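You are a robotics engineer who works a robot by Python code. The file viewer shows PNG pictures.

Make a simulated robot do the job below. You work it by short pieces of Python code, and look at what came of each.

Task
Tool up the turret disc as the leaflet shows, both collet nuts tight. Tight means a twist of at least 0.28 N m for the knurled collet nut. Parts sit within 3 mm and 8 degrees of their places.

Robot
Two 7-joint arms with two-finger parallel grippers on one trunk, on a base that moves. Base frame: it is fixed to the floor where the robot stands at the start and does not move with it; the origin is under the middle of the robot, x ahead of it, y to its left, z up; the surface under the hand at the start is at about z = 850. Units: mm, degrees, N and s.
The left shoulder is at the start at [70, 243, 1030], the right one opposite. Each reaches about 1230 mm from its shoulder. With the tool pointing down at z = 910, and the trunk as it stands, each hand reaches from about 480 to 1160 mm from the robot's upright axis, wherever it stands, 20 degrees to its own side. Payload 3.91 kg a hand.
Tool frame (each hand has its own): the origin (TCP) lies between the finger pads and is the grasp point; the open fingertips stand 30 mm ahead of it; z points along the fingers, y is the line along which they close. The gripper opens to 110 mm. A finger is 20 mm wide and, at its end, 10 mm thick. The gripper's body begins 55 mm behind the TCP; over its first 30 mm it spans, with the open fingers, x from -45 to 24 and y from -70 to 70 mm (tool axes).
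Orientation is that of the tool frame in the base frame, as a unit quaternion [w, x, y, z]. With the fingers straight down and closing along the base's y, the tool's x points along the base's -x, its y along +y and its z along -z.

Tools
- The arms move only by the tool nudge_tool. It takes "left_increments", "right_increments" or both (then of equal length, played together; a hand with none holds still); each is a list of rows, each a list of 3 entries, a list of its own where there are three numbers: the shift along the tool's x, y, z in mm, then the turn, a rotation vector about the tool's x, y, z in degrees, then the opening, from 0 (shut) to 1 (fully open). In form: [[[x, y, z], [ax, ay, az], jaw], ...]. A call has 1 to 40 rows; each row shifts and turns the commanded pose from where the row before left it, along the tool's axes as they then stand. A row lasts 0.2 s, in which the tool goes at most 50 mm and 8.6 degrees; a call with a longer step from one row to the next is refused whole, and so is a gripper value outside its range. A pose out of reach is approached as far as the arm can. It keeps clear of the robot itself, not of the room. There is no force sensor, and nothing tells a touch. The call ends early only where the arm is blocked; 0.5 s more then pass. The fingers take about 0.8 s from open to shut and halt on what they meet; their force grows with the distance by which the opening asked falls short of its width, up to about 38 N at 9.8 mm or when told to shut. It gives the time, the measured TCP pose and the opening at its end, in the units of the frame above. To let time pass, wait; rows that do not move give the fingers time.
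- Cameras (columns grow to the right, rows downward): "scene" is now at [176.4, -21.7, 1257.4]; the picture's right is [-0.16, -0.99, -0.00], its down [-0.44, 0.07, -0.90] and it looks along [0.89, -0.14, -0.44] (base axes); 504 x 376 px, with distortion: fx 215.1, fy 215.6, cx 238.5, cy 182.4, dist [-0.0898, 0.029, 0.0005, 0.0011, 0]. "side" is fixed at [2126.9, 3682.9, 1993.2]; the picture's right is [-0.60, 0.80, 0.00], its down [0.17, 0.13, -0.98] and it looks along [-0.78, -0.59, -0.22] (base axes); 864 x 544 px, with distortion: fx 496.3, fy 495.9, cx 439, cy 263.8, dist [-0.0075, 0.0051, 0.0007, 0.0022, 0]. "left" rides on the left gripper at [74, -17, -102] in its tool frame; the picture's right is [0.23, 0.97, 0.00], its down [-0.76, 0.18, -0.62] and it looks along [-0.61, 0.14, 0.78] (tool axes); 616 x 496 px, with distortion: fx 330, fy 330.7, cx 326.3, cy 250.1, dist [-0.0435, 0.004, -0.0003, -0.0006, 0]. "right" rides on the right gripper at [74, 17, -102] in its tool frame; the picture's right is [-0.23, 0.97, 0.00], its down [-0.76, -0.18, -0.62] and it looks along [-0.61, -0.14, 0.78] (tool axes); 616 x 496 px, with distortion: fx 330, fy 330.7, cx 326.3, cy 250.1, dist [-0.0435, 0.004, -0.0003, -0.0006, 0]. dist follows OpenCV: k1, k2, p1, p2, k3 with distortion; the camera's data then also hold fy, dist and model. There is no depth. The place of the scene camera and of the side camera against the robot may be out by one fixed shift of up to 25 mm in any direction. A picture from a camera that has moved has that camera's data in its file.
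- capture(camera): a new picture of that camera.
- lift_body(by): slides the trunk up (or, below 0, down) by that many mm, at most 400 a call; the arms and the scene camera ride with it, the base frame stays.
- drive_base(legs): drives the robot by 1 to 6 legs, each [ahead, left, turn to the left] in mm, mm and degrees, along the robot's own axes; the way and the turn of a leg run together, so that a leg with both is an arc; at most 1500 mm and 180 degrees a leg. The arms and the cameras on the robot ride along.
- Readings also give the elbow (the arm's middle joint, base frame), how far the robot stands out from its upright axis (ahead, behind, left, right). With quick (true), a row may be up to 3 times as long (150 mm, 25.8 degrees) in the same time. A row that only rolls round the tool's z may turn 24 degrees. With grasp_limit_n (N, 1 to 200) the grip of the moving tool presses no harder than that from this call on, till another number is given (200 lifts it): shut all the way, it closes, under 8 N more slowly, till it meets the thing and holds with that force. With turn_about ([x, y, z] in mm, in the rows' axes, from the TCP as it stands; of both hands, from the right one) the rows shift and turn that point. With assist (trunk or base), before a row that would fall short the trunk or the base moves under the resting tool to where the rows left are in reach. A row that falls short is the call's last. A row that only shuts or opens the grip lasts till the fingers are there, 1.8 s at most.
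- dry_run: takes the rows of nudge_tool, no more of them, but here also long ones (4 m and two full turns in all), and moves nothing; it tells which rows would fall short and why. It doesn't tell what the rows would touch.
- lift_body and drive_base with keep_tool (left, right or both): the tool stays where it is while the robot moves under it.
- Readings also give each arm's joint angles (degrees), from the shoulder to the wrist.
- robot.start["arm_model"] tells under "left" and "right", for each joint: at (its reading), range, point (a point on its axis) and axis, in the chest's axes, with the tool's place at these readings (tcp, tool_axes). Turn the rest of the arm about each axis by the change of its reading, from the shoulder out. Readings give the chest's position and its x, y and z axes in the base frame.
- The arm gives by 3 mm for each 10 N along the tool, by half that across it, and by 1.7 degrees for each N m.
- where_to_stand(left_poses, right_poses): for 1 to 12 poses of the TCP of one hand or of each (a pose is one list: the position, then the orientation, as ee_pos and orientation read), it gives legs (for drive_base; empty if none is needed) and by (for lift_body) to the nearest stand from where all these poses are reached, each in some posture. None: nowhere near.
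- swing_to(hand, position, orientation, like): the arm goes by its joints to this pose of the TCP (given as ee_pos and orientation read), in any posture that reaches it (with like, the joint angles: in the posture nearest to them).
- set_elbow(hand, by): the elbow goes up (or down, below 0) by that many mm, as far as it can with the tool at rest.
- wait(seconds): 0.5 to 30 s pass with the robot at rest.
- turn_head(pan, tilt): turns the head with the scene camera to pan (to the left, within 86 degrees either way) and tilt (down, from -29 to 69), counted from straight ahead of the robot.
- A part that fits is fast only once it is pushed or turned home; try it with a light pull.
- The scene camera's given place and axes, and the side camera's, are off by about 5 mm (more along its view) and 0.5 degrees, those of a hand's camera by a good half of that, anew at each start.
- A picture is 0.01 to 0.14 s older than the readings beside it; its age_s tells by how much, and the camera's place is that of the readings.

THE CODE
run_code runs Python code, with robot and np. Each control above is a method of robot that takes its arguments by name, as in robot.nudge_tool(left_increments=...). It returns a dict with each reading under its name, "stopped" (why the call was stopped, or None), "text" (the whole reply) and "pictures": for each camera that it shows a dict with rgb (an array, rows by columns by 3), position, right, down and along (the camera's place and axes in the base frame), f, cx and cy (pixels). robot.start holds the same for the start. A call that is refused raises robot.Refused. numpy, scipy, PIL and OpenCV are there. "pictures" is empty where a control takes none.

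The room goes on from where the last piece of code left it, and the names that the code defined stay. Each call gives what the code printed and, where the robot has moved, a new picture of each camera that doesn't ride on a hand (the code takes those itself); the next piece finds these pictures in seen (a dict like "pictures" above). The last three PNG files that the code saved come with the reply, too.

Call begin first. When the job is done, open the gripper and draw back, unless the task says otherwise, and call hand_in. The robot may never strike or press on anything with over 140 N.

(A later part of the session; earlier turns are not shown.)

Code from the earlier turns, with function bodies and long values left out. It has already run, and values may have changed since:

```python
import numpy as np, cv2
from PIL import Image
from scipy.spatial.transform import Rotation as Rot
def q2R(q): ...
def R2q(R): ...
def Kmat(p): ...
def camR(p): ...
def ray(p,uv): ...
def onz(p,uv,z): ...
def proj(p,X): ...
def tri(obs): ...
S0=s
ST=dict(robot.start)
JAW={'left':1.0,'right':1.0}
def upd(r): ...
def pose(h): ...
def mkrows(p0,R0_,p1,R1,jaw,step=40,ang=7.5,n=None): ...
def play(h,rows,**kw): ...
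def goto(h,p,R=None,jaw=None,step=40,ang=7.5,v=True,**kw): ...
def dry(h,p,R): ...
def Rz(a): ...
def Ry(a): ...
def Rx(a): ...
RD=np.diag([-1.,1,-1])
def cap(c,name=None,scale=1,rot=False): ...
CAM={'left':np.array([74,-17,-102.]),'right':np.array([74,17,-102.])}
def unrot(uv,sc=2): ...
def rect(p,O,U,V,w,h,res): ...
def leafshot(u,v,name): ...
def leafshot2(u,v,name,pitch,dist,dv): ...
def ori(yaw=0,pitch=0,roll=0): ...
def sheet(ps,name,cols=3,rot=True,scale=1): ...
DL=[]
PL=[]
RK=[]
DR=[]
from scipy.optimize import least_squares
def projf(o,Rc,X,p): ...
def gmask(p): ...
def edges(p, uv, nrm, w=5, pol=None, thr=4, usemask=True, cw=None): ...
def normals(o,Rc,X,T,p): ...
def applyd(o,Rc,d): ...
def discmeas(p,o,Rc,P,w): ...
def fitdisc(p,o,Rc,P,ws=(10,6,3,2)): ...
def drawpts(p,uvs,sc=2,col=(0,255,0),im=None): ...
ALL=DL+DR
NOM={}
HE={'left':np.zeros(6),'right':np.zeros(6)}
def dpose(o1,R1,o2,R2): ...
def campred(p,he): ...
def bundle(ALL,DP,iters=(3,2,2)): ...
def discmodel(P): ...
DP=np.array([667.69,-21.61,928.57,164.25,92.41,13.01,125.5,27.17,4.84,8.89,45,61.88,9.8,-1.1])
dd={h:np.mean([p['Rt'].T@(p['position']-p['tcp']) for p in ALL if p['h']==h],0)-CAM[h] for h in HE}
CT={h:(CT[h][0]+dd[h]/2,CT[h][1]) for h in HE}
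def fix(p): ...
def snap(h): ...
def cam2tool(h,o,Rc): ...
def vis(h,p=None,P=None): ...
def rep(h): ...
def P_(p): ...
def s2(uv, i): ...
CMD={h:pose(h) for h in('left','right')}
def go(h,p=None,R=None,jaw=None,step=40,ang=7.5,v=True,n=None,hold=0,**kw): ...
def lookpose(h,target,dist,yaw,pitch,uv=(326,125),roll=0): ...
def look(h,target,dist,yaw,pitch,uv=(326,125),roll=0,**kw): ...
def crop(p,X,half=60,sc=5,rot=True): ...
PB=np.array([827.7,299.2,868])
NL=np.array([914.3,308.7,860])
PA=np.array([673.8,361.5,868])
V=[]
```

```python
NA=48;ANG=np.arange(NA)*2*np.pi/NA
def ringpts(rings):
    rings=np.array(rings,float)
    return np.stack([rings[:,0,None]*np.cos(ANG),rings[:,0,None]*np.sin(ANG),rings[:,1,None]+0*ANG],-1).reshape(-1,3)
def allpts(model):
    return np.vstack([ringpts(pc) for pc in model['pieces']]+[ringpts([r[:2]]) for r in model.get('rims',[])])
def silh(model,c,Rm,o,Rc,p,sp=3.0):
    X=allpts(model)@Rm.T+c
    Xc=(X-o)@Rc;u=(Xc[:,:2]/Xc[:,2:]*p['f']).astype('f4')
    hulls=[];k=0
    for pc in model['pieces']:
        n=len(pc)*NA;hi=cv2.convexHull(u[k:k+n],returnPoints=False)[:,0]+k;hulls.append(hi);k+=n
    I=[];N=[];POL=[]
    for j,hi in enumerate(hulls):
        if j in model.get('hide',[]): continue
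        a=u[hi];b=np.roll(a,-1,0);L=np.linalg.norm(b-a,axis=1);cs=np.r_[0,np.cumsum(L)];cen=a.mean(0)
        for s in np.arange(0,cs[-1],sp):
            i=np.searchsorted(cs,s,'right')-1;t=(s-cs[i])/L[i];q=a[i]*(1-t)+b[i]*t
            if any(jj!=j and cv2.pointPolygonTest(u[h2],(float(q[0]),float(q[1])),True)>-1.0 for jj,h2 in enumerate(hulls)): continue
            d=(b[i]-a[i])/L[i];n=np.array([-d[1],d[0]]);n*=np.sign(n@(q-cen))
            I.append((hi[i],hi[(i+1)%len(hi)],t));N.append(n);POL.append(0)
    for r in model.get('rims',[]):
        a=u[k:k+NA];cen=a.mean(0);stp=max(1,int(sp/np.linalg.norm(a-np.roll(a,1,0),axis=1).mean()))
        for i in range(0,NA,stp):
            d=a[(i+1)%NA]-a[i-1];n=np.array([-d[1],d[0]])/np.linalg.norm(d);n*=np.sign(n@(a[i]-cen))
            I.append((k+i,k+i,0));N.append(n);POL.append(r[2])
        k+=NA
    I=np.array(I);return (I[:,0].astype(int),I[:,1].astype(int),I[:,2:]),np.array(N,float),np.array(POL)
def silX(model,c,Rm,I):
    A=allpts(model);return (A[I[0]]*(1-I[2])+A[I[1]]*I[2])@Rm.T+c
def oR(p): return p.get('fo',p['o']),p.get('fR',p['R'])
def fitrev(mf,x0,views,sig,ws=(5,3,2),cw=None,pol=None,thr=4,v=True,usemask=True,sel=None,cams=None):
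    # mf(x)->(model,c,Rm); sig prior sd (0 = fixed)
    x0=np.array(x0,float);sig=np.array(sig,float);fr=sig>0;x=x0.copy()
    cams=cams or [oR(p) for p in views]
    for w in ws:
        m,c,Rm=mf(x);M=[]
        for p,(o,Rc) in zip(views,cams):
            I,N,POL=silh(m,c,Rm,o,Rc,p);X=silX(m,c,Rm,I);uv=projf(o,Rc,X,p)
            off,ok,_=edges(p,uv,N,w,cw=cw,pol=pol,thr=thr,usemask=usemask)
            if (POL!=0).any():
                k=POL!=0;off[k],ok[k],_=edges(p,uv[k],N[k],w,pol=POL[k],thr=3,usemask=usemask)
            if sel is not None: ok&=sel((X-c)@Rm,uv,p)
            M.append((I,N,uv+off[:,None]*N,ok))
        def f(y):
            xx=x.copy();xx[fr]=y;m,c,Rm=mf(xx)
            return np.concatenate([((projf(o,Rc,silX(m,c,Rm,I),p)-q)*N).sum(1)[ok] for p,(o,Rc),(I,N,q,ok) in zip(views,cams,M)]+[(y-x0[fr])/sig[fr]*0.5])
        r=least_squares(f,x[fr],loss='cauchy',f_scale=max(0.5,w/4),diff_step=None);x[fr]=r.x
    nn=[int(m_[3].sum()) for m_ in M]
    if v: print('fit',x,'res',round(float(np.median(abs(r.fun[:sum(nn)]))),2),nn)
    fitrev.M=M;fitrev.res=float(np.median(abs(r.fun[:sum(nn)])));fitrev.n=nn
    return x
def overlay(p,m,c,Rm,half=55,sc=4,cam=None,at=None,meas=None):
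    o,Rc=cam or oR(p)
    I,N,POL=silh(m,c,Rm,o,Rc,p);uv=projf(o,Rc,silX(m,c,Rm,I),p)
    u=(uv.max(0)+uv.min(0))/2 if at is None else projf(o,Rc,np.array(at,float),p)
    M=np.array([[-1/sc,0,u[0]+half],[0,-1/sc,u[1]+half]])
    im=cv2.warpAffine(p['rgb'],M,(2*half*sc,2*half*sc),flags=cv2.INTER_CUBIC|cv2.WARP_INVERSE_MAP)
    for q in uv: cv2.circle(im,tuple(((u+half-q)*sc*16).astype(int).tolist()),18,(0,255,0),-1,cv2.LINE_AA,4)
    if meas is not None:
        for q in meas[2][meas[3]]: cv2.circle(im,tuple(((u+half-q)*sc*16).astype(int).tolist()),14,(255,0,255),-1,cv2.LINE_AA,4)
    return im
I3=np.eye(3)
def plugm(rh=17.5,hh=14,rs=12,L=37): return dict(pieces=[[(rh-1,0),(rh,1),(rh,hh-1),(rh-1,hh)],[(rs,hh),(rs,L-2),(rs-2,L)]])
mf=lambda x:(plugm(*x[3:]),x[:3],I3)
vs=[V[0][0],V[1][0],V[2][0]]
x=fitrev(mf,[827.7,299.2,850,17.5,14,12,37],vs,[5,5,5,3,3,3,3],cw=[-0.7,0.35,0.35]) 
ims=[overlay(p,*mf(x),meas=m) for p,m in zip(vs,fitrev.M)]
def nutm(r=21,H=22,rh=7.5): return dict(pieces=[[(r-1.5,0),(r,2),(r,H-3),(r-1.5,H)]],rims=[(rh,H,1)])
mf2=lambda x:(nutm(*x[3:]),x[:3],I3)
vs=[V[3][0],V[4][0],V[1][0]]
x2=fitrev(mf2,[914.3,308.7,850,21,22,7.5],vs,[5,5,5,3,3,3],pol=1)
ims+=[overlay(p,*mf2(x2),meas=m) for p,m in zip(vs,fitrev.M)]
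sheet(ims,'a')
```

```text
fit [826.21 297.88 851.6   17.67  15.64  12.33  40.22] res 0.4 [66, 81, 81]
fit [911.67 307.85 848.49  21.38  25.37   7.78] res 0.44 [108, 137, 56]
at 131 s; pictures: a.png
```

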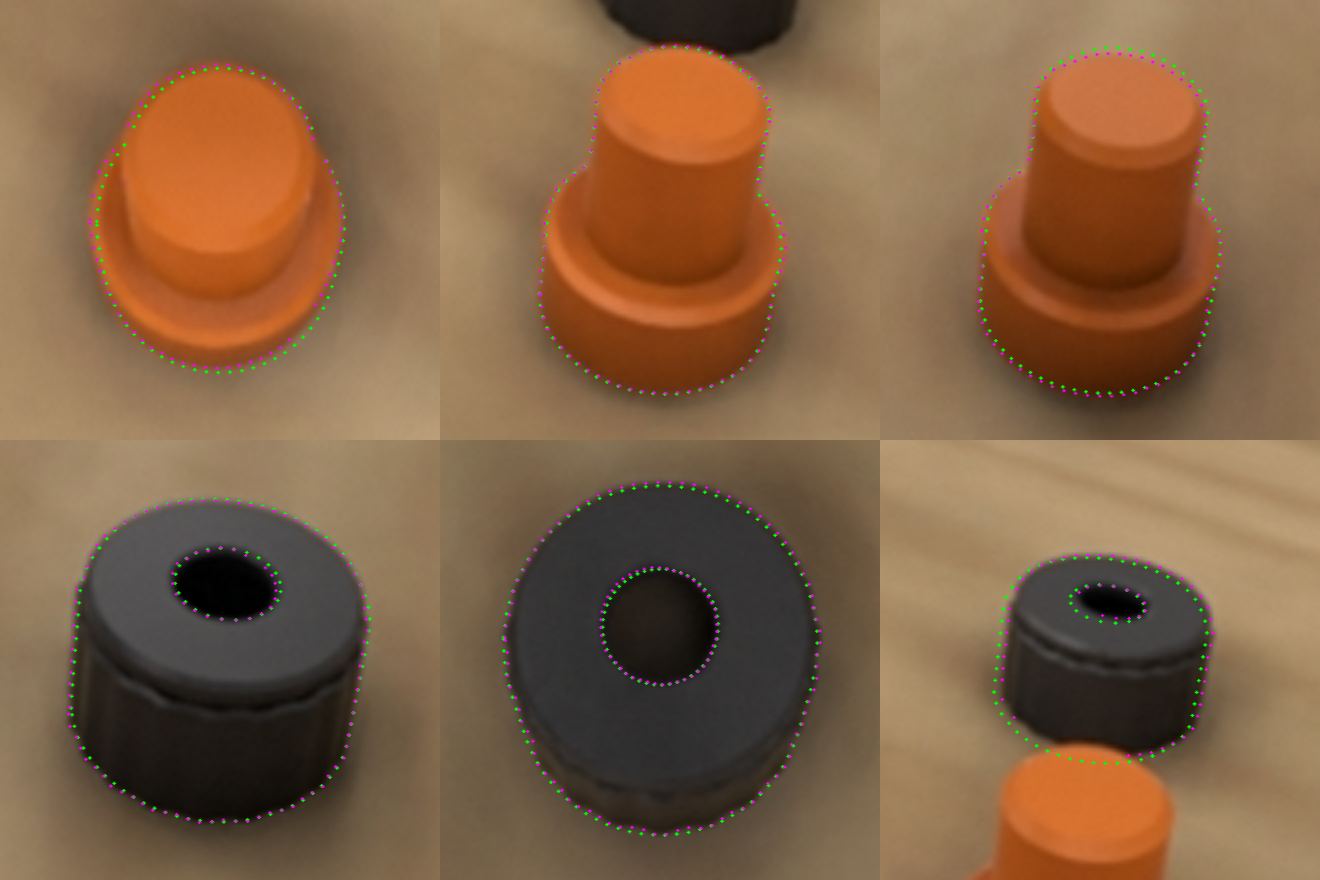

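```python
def tproj(h,p,X): return projf(CT[h][0],CT[h][1],np.array(X,float),p)
def tcrop(h,p,at,half=55,sc=4,pts=None):
    u=tproj(h,p,at)
    M=np.array([[-1/sc,0,u[0]+half],[0,-1/sc,u[1]+half]])
    im=cv2.warpAffine(p['rgb'],M,(2*half*sc,2*half*sc),flags=cv2.INTER_CUBIC|cv2.WARP_INVERSE_MAP)
    if pts is not None:
        for q in tproj(h,p,pts): cv2.circle(im,tuple(((u+half-q)*sc*16).astype(int).tolist()),22,(0,255,0),-1,cv2.LINE_AA,4)
    return im
def fingerpts(op):
    o=[]
    for s in(-1,1):
        for z in np.arange(-30,31,5): o+=[[10,s*op/2,z],[-10,s*op/2,z]]
        for x in np.arange(-10,11,2.5): o+=[[x,s*op/2,30]]
        o+=[[10,s*(op/2+10),30],[10,s*(op/2+5),30]]
    return np.array(o)
ims=[]
for h,p in [('left',DL[5]),('right',DR[7])]:
    for s in(1,-1): ims.append(tcrop(h,p,[0,s*55,10],70,4,fingerpts(109.8)))
sheet(ims,'a',cols=2)
```

```text
at 131 s; pictures: a.png
```

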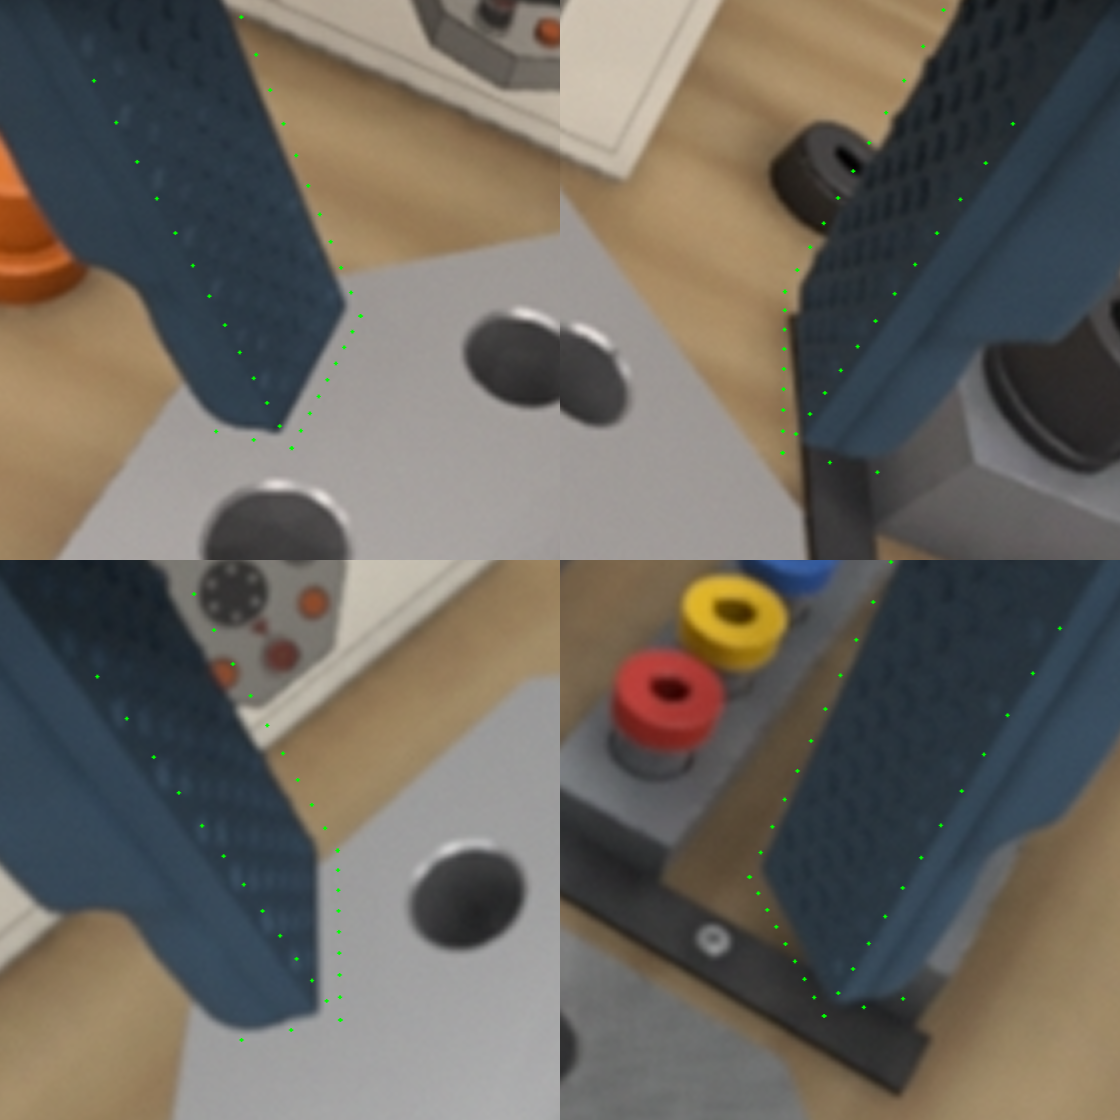

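```python
PLUG=plugm(17.7,15.5,12.3,40);CWO=[-0.7,0.35,0.35]
def locate(model,c0,views,sz=0,**kw):
    mf=lambda x:(model,x[:3],I3)
    return fitrev(mf,c0,views,[10,10,sz],**kw)
cA=locate(PLUG,[673.8,361.5,851],[V[5][0],PL[0],PL[1]],cw=CWO,ws=(6,4,2))
cB=locate(PLUG,[826,298,851],[V[0][0],V[1][0],V[2][0],PL[0],PL[1],PL[2]],cw=CWO,sz=5)
cC=locate(PLUG,[813,147,851],[PL[0],PL[2],DL[0],DL[1],DL[9],DL[10]],cw=CWO,sz=5,ws=(6,4,2))
# re-anchor commanded pose estimates
CMD['left']=(CMD['left'][0]+np.array([-1.1,-0.8,1.2]),Rot.from_rotvec(np.radians([-0.2,0.12,-0.07])).as_matrix()@CMD['left'][1])
CMD['right']=(np.array([615.5,-330.6,1118]),q2R(ST['right_orientation']))
HP=np.array([700,0,1170.])
RLh=Rx(-90)@ori(45);RRh=Rx(90)@ori(45)
def dry2(pl,Rl,pr,Rr,n=20):
    r=robot.dry_run(left_increments=mkrows(*CMD['left'],pl,Rl,0.3,n=n),right_increments=mkrows(*CMD['right'],pr,Rr,0.5,n=n));print(r['text'])
dry2(HP+[0,33,0],RLh,HP-[0,30,0],RRh)
```

```text
fit [674.49 361.8  851.  ] res 0.48 [68, 37, 41]
fit [826.55 298.1  851.43] res 0.53 [69, 79, 77, 38, 46, 28]
Traceback (most recent call last):
  File "code28", line 8, in <module>
    cC=locate(PLUG,[813,147,851],[PL[0],PL[2],DL[0],DL[1],DL[9],DL[10]],cw=CWO,sz=5,ws=(6,4,2))
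  File "code28", line 5, in locate
    return fitrev(mf,c0,views,[10,10,sz],**kw)
  File "code26", line 36, in fitrev
    cams=cams or [oR(p) for p in views]
                  ~~^^^
  File "code26", line 32, in oR
    def oR(p): return p.get('fo',p['o']),p.get('fR',p['R'])
                                 ~^^^^^
KeyError: 'o'
at 131 s; pictures: none, as the robot has not moved
```

```python
for p in ALL: fix(p)
cC=locate(PLUG,[813,147,851],[PL[0],PL[2],DL[0],DL[1],DL[9],DL[10]],cw=CWO,sz=5,ws=(6,4,2))
CMD['left']=(CMD['left'][0]+np.array([-1.1,-0.8,1.2]),Rot.from_rotvec(np.radians([-0.2,0.12,-0.07])).as_matrix()@CMD['left'][1])
CMD['right']=(np.array([615.5,-330.6,1118]),q2R(ST['right_orientation']))
HP=np.array([700,0,1170.])
RLh=Rx(-90)@ori(45);RRh=Rx(90)@ori(45)
def dry2(pl,Rl,pr,Rr,n=20):
    r=robot.dry_run(left_increments=mkrows(*CMD['left'],pl,Rl,0.3,n=n),right_increments=mkrows(*CMD['right'],pr,Rr,0.5,n=n));print(r['text'])
dry2(HP+[0,33,0],RLh,HP-[0,30,0],RRh)
```

```text
fit [813.17 148.8  851.62] res 0.32 [37, 43, 23, 25, 35, 56]
every row is in reach
at 131 s; pictures: scene, side
```

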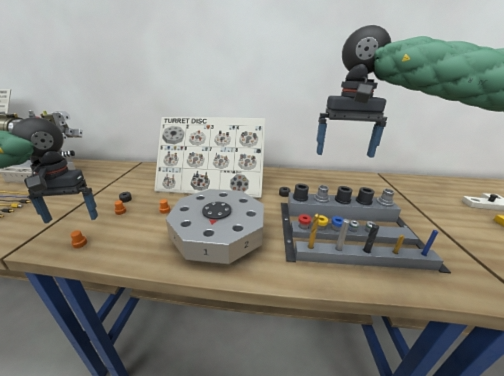

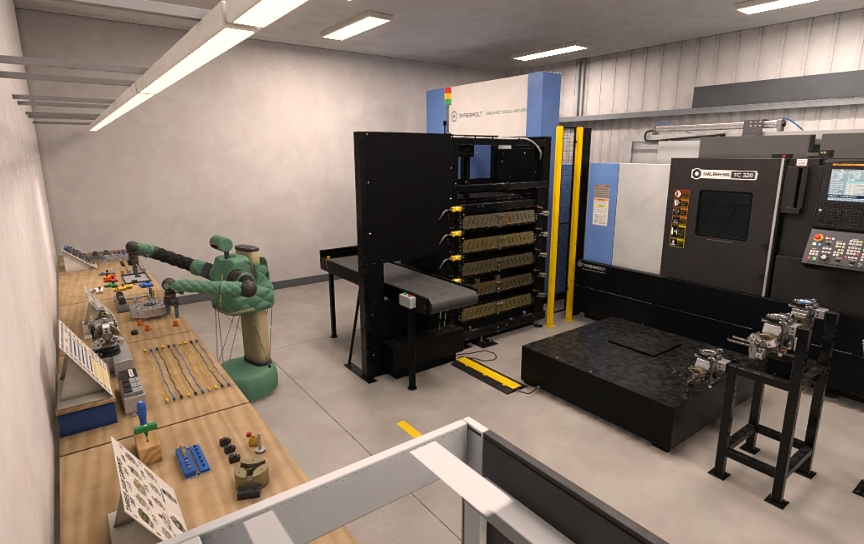

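```python
def tilt(a,b): return Rot.from_rotvec(np.radians([a,b,0])).as_matrix()
def infit(h,p,model,c0,Rm0=RD,sig=(5,5,0.01,0,0),show=None,half=60,**kw):
    mf=lambda x:(model,x[:3],tilt(x[3],x[4])@Rm0)
    x=fitrev(mf,list(c0)+[0,0],[p],sig,cams=[CT[h]],**kw)
    infit.im=overlay(p,*mf(x),half=half,cam=CT[h],meas=fitrev.M[0])
    if show: Image.fromarray(infit.im).save(show+'.png')
    return x
def ftool(p): return cam2tool(p['h'],*oR(p))
go('left',[cA[0],cA[1],935],ori(0),jaw=0.55)
go('left',[cA[0],cA[1],901],ori(0),step=15,hold=1)
p=snap('left');t,Rt=ftool(p);print(t)
x=infit('left',p,PLUG,[0,0,t[2]-851.3],cw=CWO,show='a')
```

```text
left at [673.4 362.2 938.1] err [-1.09  0.4   3.1 ] ang [-0.23 -0.23 -0.34] open 60.7
left at [675.1 362.4 900.6] err [ 0.61  0.6  -0.4 ] ang [-0.23 -0.11 -0.34] open 60.7
[675.11 362.66 900.76]
fit [ 0.24 -0.28 49.46  0.    0.  ] res 0.38 [91]
at 133 s; pictures: scene, side, a.png
```

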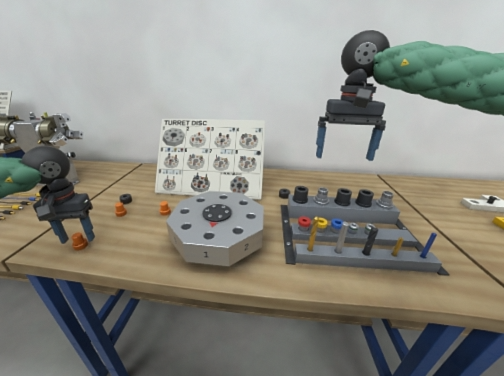

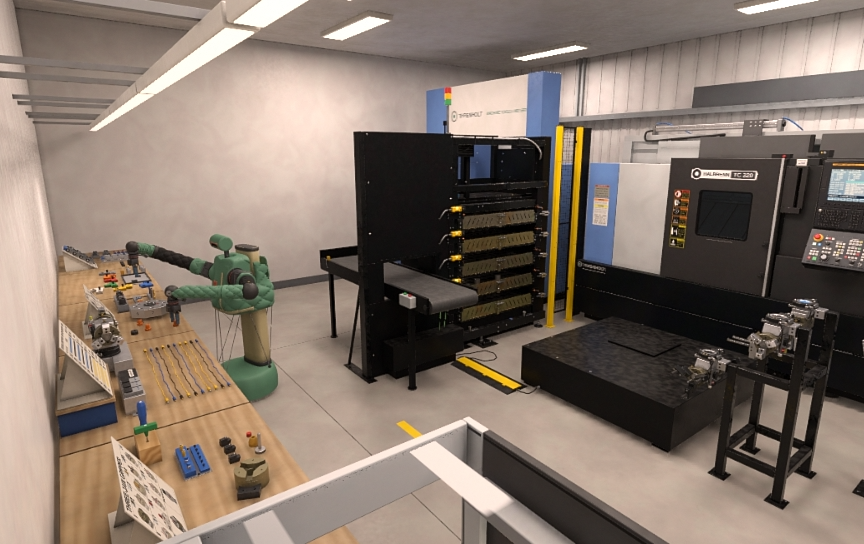

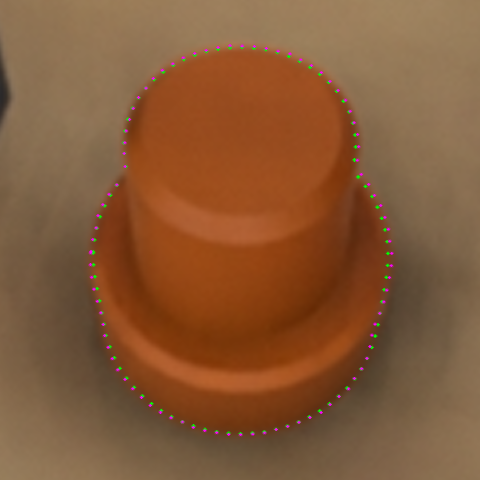

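```python
def grip(h,jaw,lim=None,hold=1):
    JAW[h]=jaw
    kw={} if lim is None else dict(grasp_limit_n=lim)
    r=upd(robot.nudge_tool(**{h+'_increments':[[[0,0,0],[0,0,0],float(jaw)]]*(1+hold)},**kw))
    print(h,'opening',ST[h+'_opening'],'err',pose(h)[0]-CMD[h][0]);return r
def rel(h,d,R=None,**kw): return go(h,CMD[h][0]+np.array(d,float),R,**kw)
grip('left',0.33);grip('left',0,25)
p=snap('left');x=infit('left',p,PLUG,x[:3],cw=CWO);i1=tcrop('left',p,[0,0,25],90,4,fingerpts(ST['left_opening']))
rel('left',[0,0,60],step=20,hold=1)
p=snap('left');x=infit('left',p,PLUG,x[:3],cw=CWO,half=90)
sheet([i1,infit.im],'a',cols=2)
```

```text
left opening 36.4 err [-0.49 -1.2  -0.5 ]
left opening 23.7 err [-0.59 -1.2  -0.1 ]
fit [ 0.37  0.05 49.45  0.    0.  ] res 0.2 [63]
left at [676.6 361.7 962.2] err [ 2.11 -0.1   1.2 ] ang [ 0.    0.   -0.23] open 23.7
fit [ 0.41 -0.   49.45  0.    0.  ] res 0.22 [58]
at 136 s; pictures: scene, side, a.png
```

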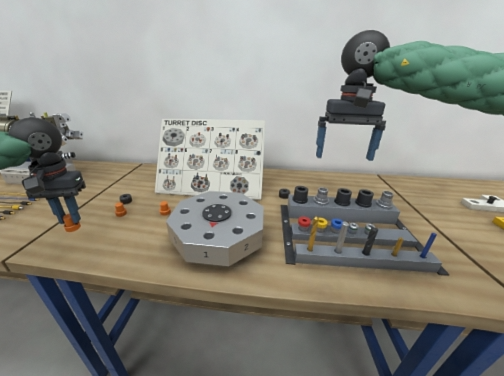

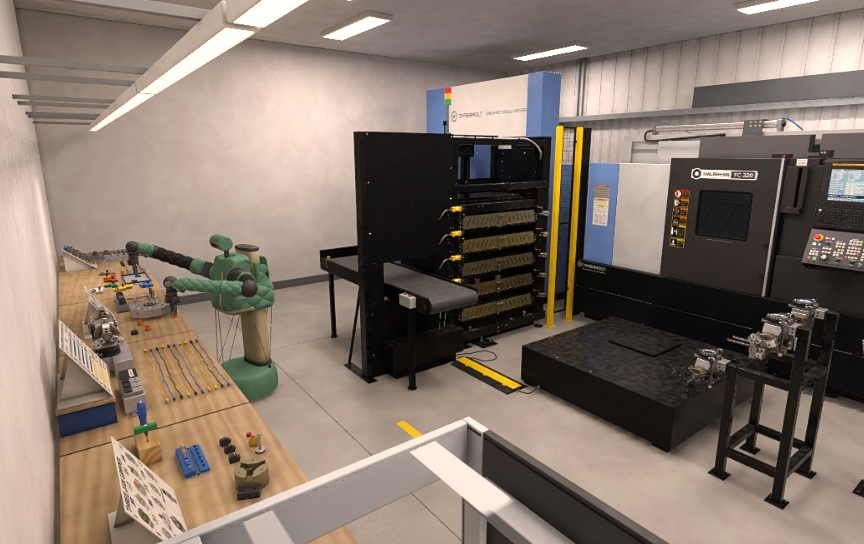

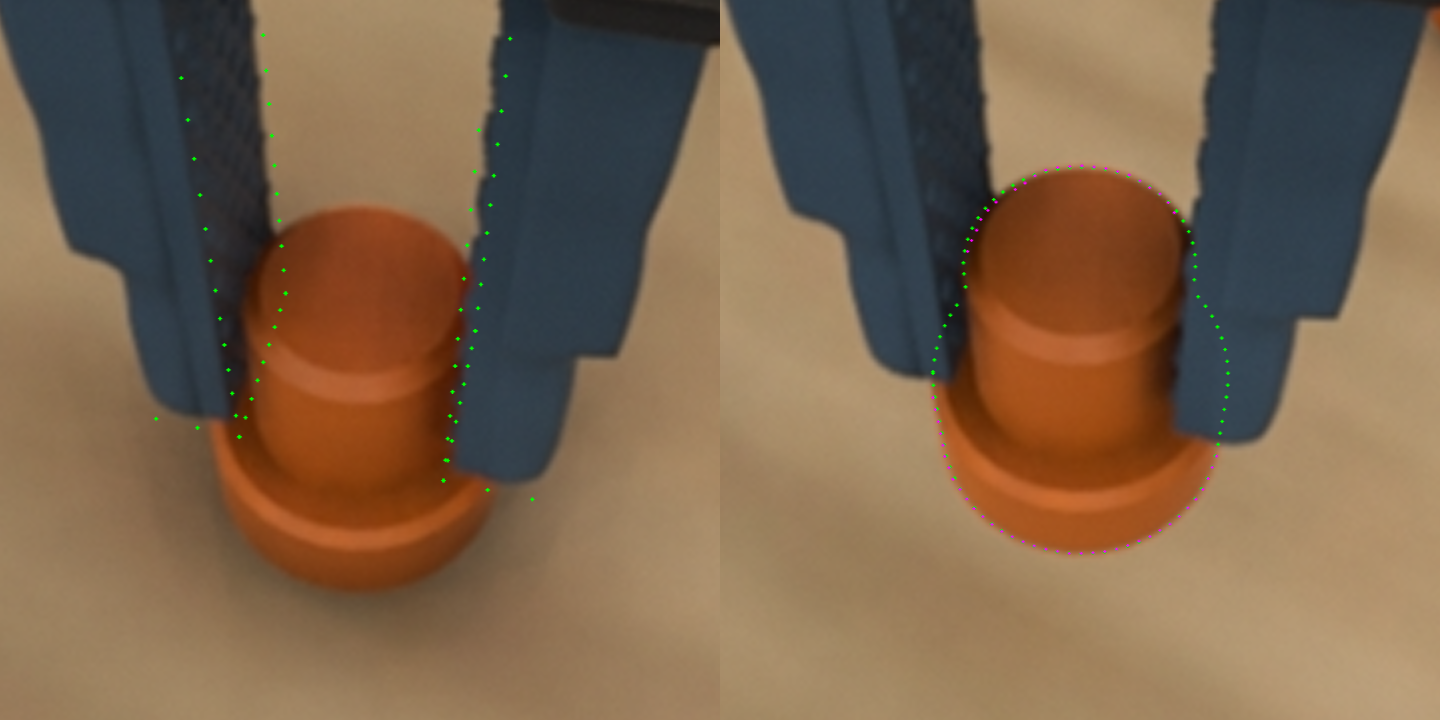

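```python
def go2(pl,Rl,pr,Rr,step=40,ang=7.5,hold=1):
    n=max(len(mkrows(*CMD['left'],pl,Rl,0,step,ang)),len(mkrows(*CMD['right'],pr,Rr,0,step,ang)))
    z=lambda h:[[[0,0,0],[0,0,0],float(JAW[h])]]*hold
    r=upd(robot.nudge_tool(left_increments=mkrows(*CMD['left'],pl,Rl,JAW['left'],n=n)+z('left'),right_increments=mkrows(*CMD['right'],pr,Rr,JAW['right'],n=n)+z('right')))
    CMD['left']=(np.array(pl,float),Rl);CMD['right']=(np.array(pr,float),Rr)
    for h in CMD: print(h,'err',dpose(*CMD[h],*pose(h)),ST[h+'_opening'])
    if r.get('stopped') or 'short' in r['text']: print(r['text'])
    return r
go('left',[700,300,1100],ori(0))
JAW['right']=0.55
go2(HP+[0,49.5,0],RLh,HP-[0,56,0],RRh)
pl=snap('left');pr=snap('right')
xl=infit('left',pl,PLUG,x[:3],cw=CWO,half=90);i1=infit.im
tl,Rl=ftool(pl);tr,Rr=ftool(pr)
c=Rr.T@(tl+Rl@xl[:3]-tr);print('pred in right',c)
xr=infit('right',pr,PLUG,c,Rm0=Rr.T@Rl@RD,cw=CWO,half=90,ws=(6,4,2));i2=infit.im
sheet([i1,i2],'a',cols=2);sheet([pl,pr],'b',cols=2)
print(ST['left_joint angles'],ST['right_joint angles'])
```

```text
left at [ 700.3  299.5 1100.1] err [ 0.3 -0.5  0.1] ang [ 0.    0.   -0.23] open 23.7
STOPPED: stopped in row 15 (right hand): the arm was blocked; the commanded pose is now the measured one
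left err [ 1.6   2.5   0.1   0.44 -0.36 -0.62] 23.7
right err [-0.5  -3.5  19.4  -1.32 -0.   -0.63] 60.4
time_s: 142.4
left_ee_pos: [701.6, 52.0, 1170.1]
left_orientation: [-0.271, -0.266, 0.658, -0.65]
left_opening: 23.7
left_joint angles: [87.3, 51.5, -70.4, 112.8, -23.0, 33.5, -103.3]
left_elbow: [435.5, 642.3, 1033.3]
right_ee_pos: [699.5, -59.5, 1189.4]
right_orientation: [0.271, -0.27, 0.662, 0.644]
right_opening: 60.4
right_joint angles: [72.2, 45.7, -47.6, 113.0, -48.0, 41.6, -170.8]
right_elbow: [455.9, -609.5, 936.2]
left joints allow a turn about the tool's z of: [100.0, -340.0]
right joints allow a turn about the tool's z of: [360.0, -10.0]
trunk travel left (down, up): [-482.0, 458.0]
robot x, y, heading: [-2.5, 0.6, 0.3]
stands out: [775.0, 270.0, 735.0, 708.0]
chest position: [9.5, -0.0, 1036.2]
chest axes: [[1.0, 0.0002, -0.0094], [-0.0002, 1.0, -0.0002], [0.0094, 0.0002, 1.0]]
head pan, tilt: [-9.1, 25.9]
stopped in row 15 (right hand): the arm was blocked; the commanded pose is now the measured one
fit [ 0.58 -0.08 49.46  0.    0.  ] res 0.15 [38]
pred in right [ 12.92 -13.39  63.56]
fit [ 11.23 -12.68  63.56   0.     0.  ] res 0.45 [56]
[87.3, 51.5, -70.4, 112.8, -23.0, 33.5, -103.3] [72.2, 45.7, -47.6, 113.0, -48.0, 41.6, -170.8]
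at 142 s; pictures: scene, side, a.png, b.png
```

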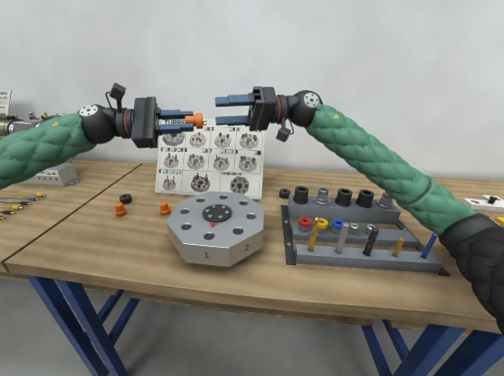

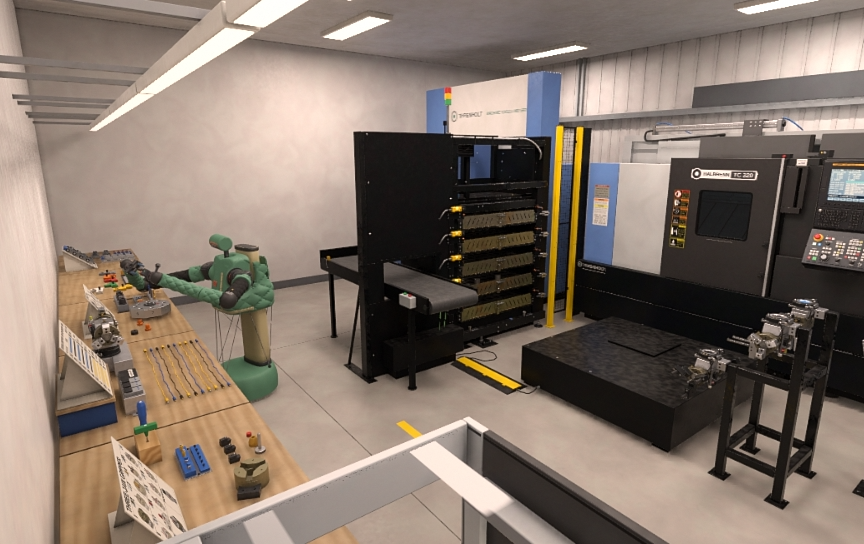

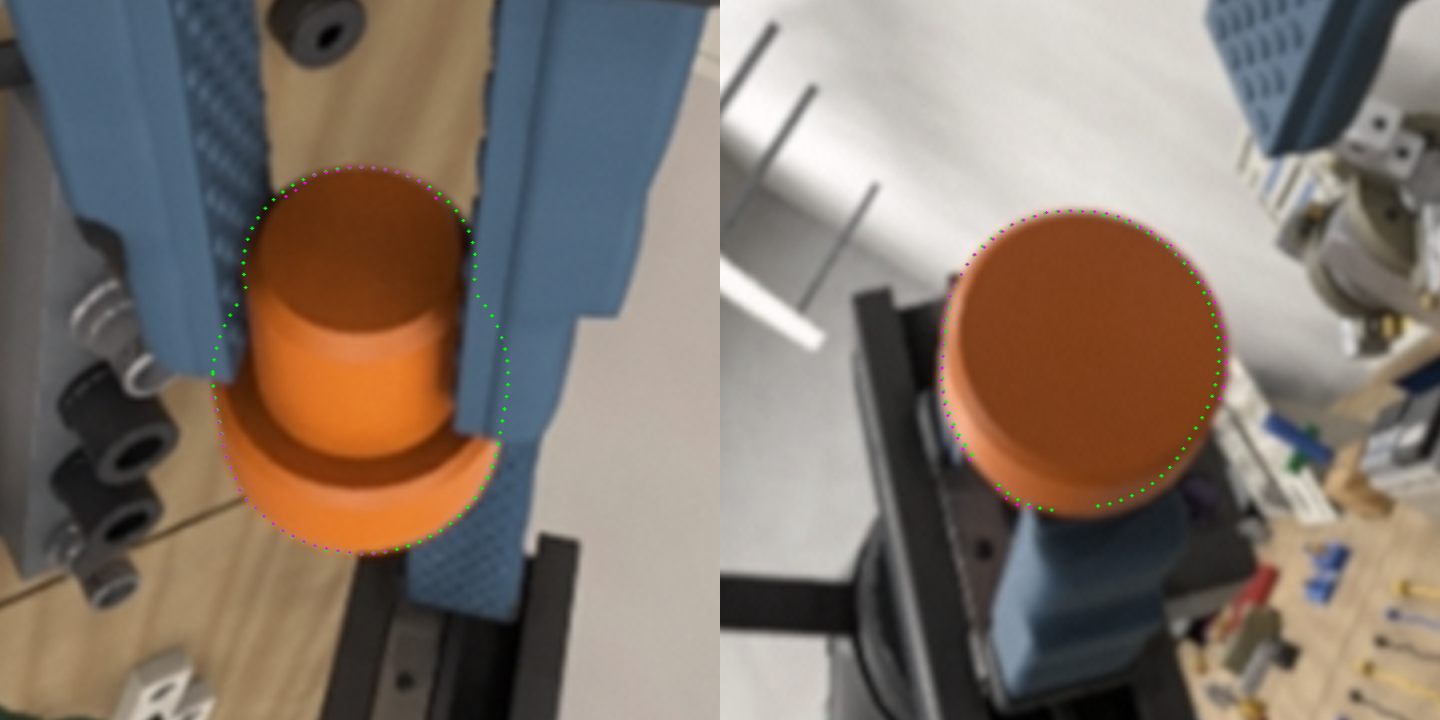

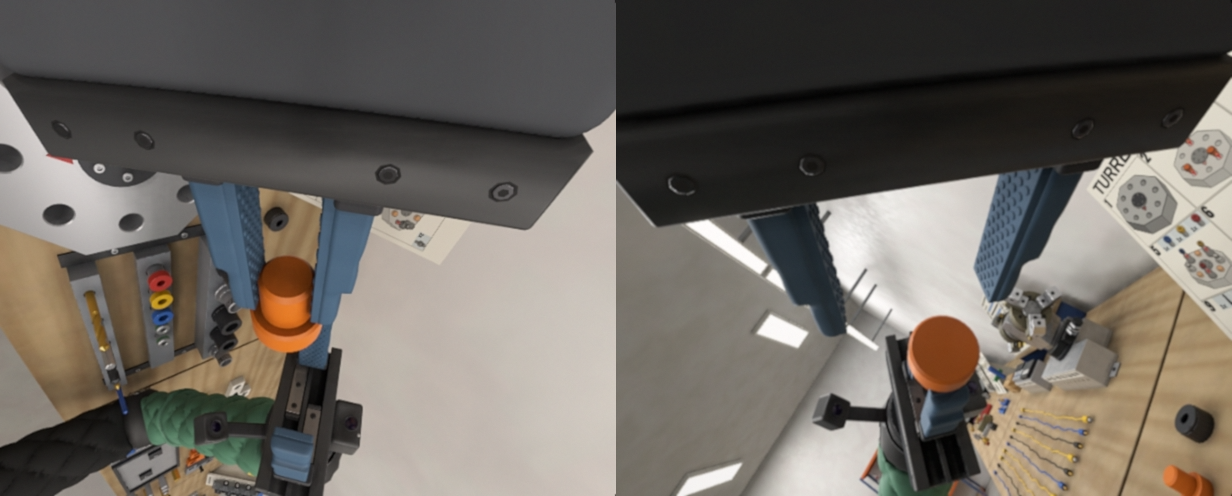

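```python
S1=cap('scene')
r=upd(robot.lift_body(by=180));print(r['text'])
a=cv2.resize(S0['rgb'][170:290,270:470],None,fx=5,fy=5,interpolation=cv2.INTER_CUBIC);b=cv2.resize(S1['rgb'][170:290,270:470],None,fx=5,fy=5,interpolation=cv2.INTER_CUBIC)
sheet([a,b],'a',cols=1)
```

```text
time_s: 145.3
left_ee_pos: [700.9, 52.2, 1348.5]
left_orientation: [-0.272, -0.266, 0.658, -0.649]
left_opening: 23.7
left_joint angles: [87.0, 51.6, -70.4, 113.0, -22.9, 33.3, -103.5]
left_elbow: [434.0, 644.2, 1212.9]
right_ee_pos: [699.1, -60.7, 1366.8]
right_orientation: [0.271, -0.268, 0.663, 0.644]
right_opening: 60.4
right_joint angles: [71.8, 45.8, -47.5, 113.3, -48.1, 41.5, -170.8]
right_elbow: [454.6, -610.5, 1115.5]
trunk travel left (down, up): [-662.0, 278.0]
robot x, y, heading: [-2.4, 0.4, 0.3]
stands out: [776.0, 270.0, 736.0, 709.0]
chest position: [12.4, -0.1, 1218.4]
chest axes: [[1.0, 0.0, -0.0097], [0.0, 1.0, -0.0002], [0.0097, 0.0002, 1.0]]
head pan, tilt: [-9.1, 25.9]
at 145 s; pictures: scene, side, a.png
```

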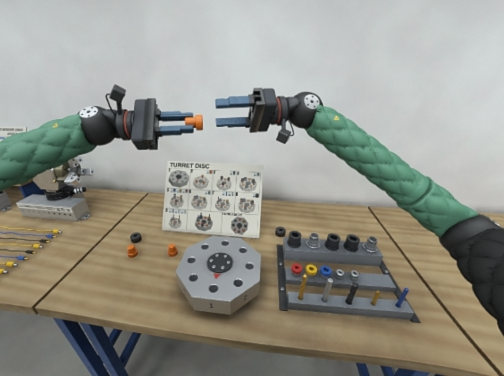

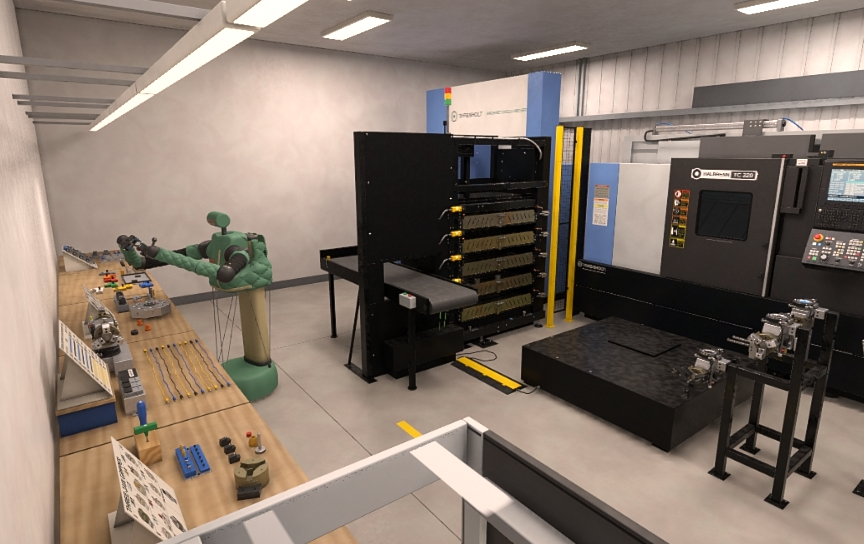

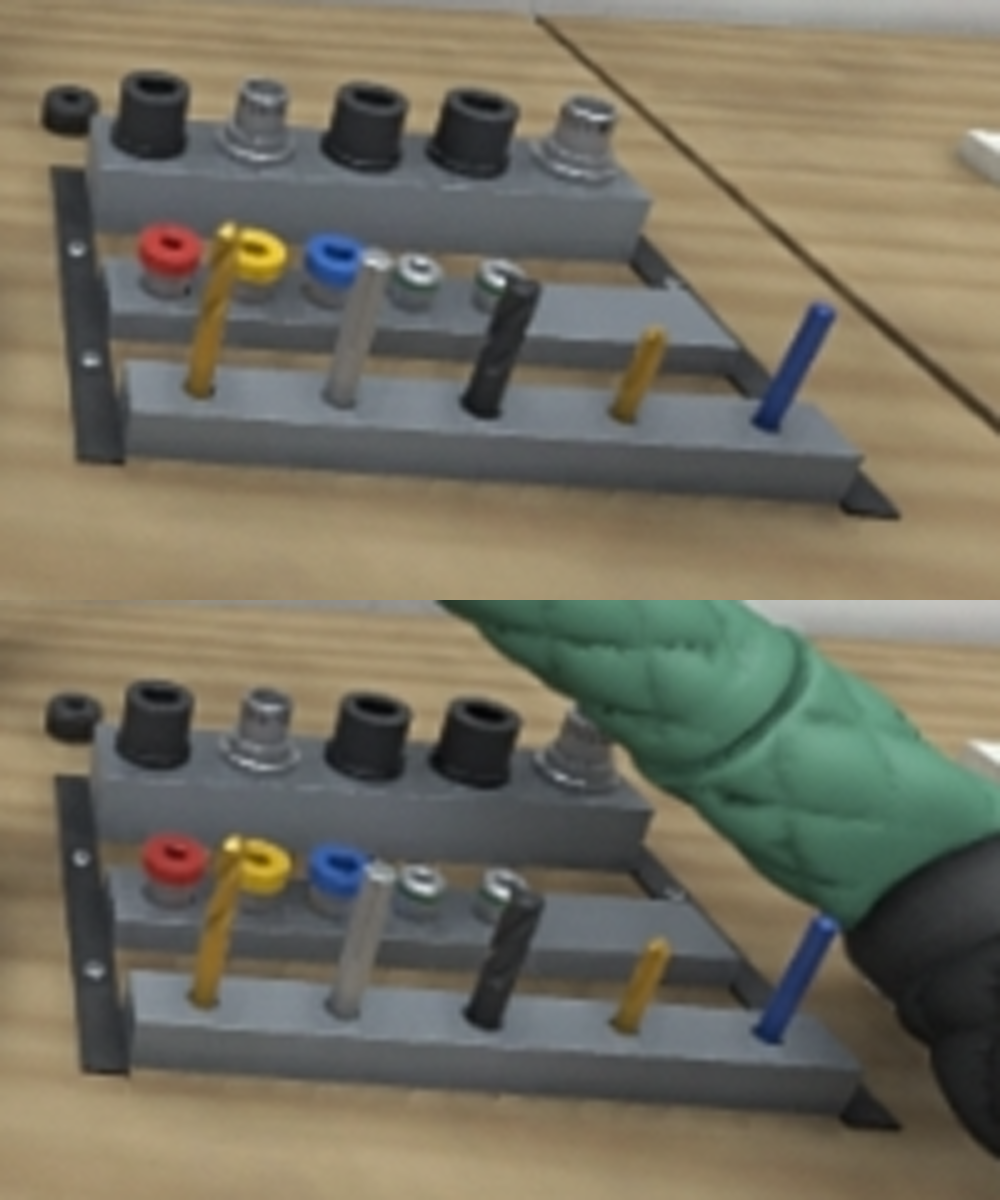

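```python
def anchor(h):
    p=snap(h);t,Rt=cam2tool(h,p['o'],p['R']);CMD[h]=(t,Rt)
anchor('left');anchor('right')
HP=np.array([700,0,1300.])
RLh=Rx(-90)@ori(120);RRh=Rx(90)@ori(-30)
upd(robot.turn_head(pan=-9,tilt=40))
go2(HP+[0,49.5,0],RLh,HP-[0,56,0],RRh)
def state(): print('L',ST['left_joint angles'],ST['left_elbow'],'R',ST['right_joint angles'],ST['right_elbow'],'chest',ST['chest position'])
state()
def hcheck(x):
    pl=snap('left');pr=snap('right')
    xl=infit('left',pl,PLUG,x[:3],cw=CWO,half=90);i1=infit.im
    tl,Rl=ftool(pl);tr,Rr=ftool(pr)
    c=Rr.T@(tl+Rl@xl[:3]-tr);print('pred in right',c,'axis',Rr.T@Rl[:,2])
    xr=infit('right',pr,PLUG,c,Rm0=Rr.T@Rl@RD,cw=CWO,half=90,ws=(6,4,2),sig=(5,5,5,0,0));i2=infit.im
    sheet([i1,i2],'a',cols=2);return c,xr,pl,pr
c,xr,pl,pr=hcheck(x)
```

```text
left err [-2.   -1.2   0.2  -0.04 -0.38  0.07] 23.7
right err [-0.3   1.2   2.5   0.14 -0.41  0.21] 60.4
L [96.5, 53.9, -87.6, 115.0, -2.7, 28.9, -50.0] [416.6, 656.3, 1257.6] R [74.2, 50.2, -59.5, 114.6, -34.2, 34.9, -113.2] [430.4, -638.2, 1133.3] chest [12.3, -0.1, 1216.4]
fit [ 0.7  -0.05 49.45  0.    0.  ] res 0.22 [50]
pred in right [ 1.   -1.32 54.33] axis [ 0.01  0.   -1.  ]
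fit [ 1.98  0.03 49.96  0.    0.  ] res 0.16 [69]
at 150 s; pictures: scene, side, a.png
```

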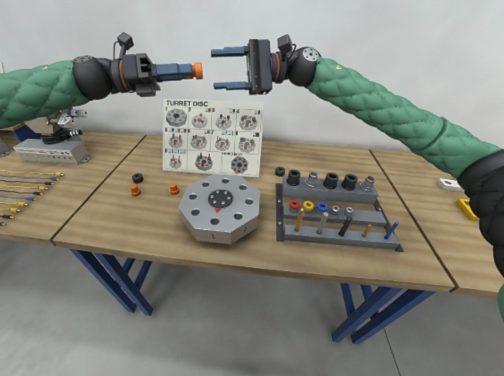

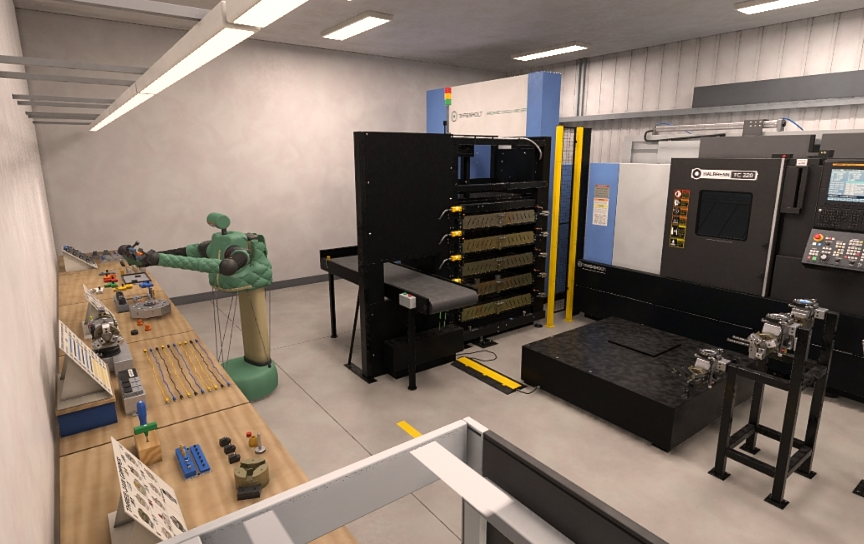

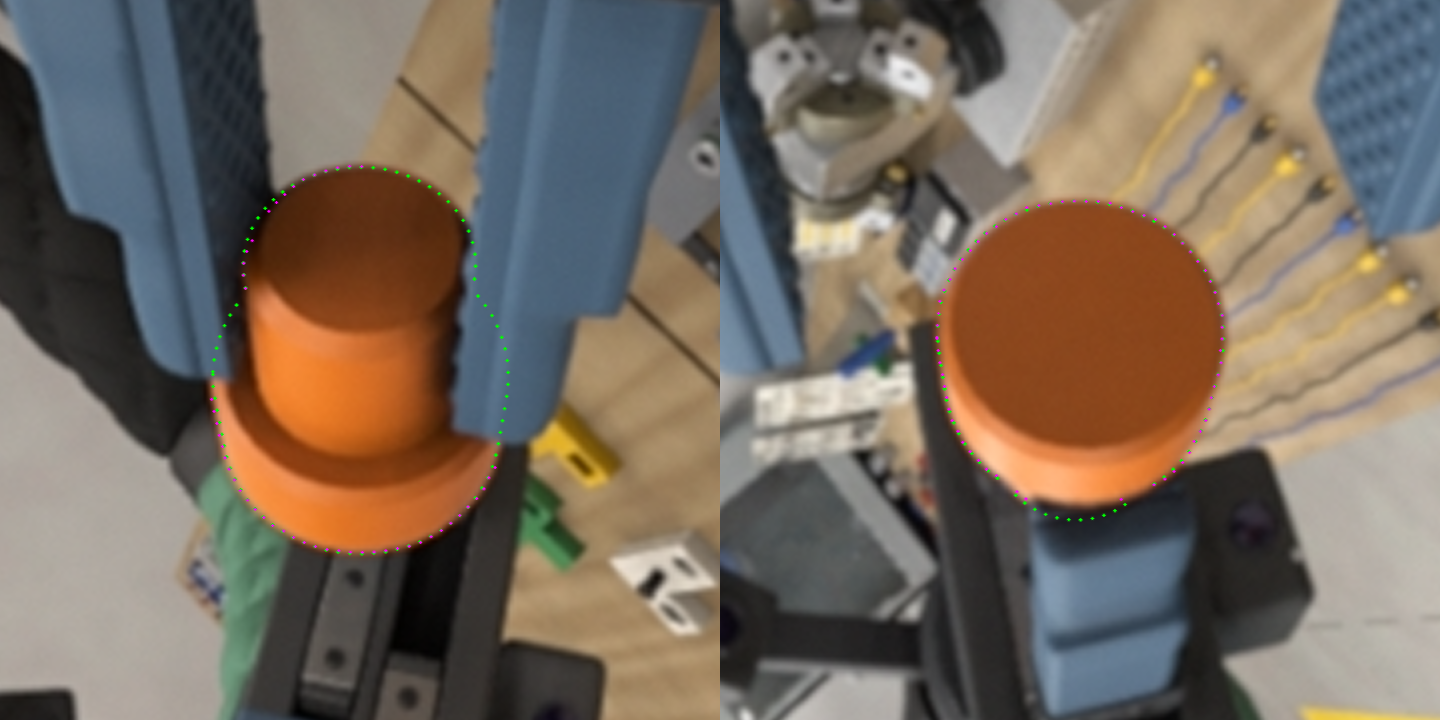

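```python
def relt(h,d,**kw): return go(h,CMD[h][0]+CMD[h][1]@np.array(d,float),**kw)
relt('right',[1.0,-0.6,36],step=15,hold=2)
c,xr,pl,pr=hcheck(x)
sheet([pl,pr],'b',cols=2)
```

```text
right at [ 698.4  -18.4 1303.1] err [-0.43  1.6   3.12] ang [ 0.14 -0.41  0.21] open 60.4
fit [ 0.75 -0.08 49.45  0.    0.  ] res 0.26 [48]
pred in right [-1.03  0.57 16.87] axis [ 0.  0. -1.]
fit [-0.13  0.66 12.95  0.    0.  ] res 0.21 [75]
at 151 s; pictures: scene, side, a.png, b.png
```

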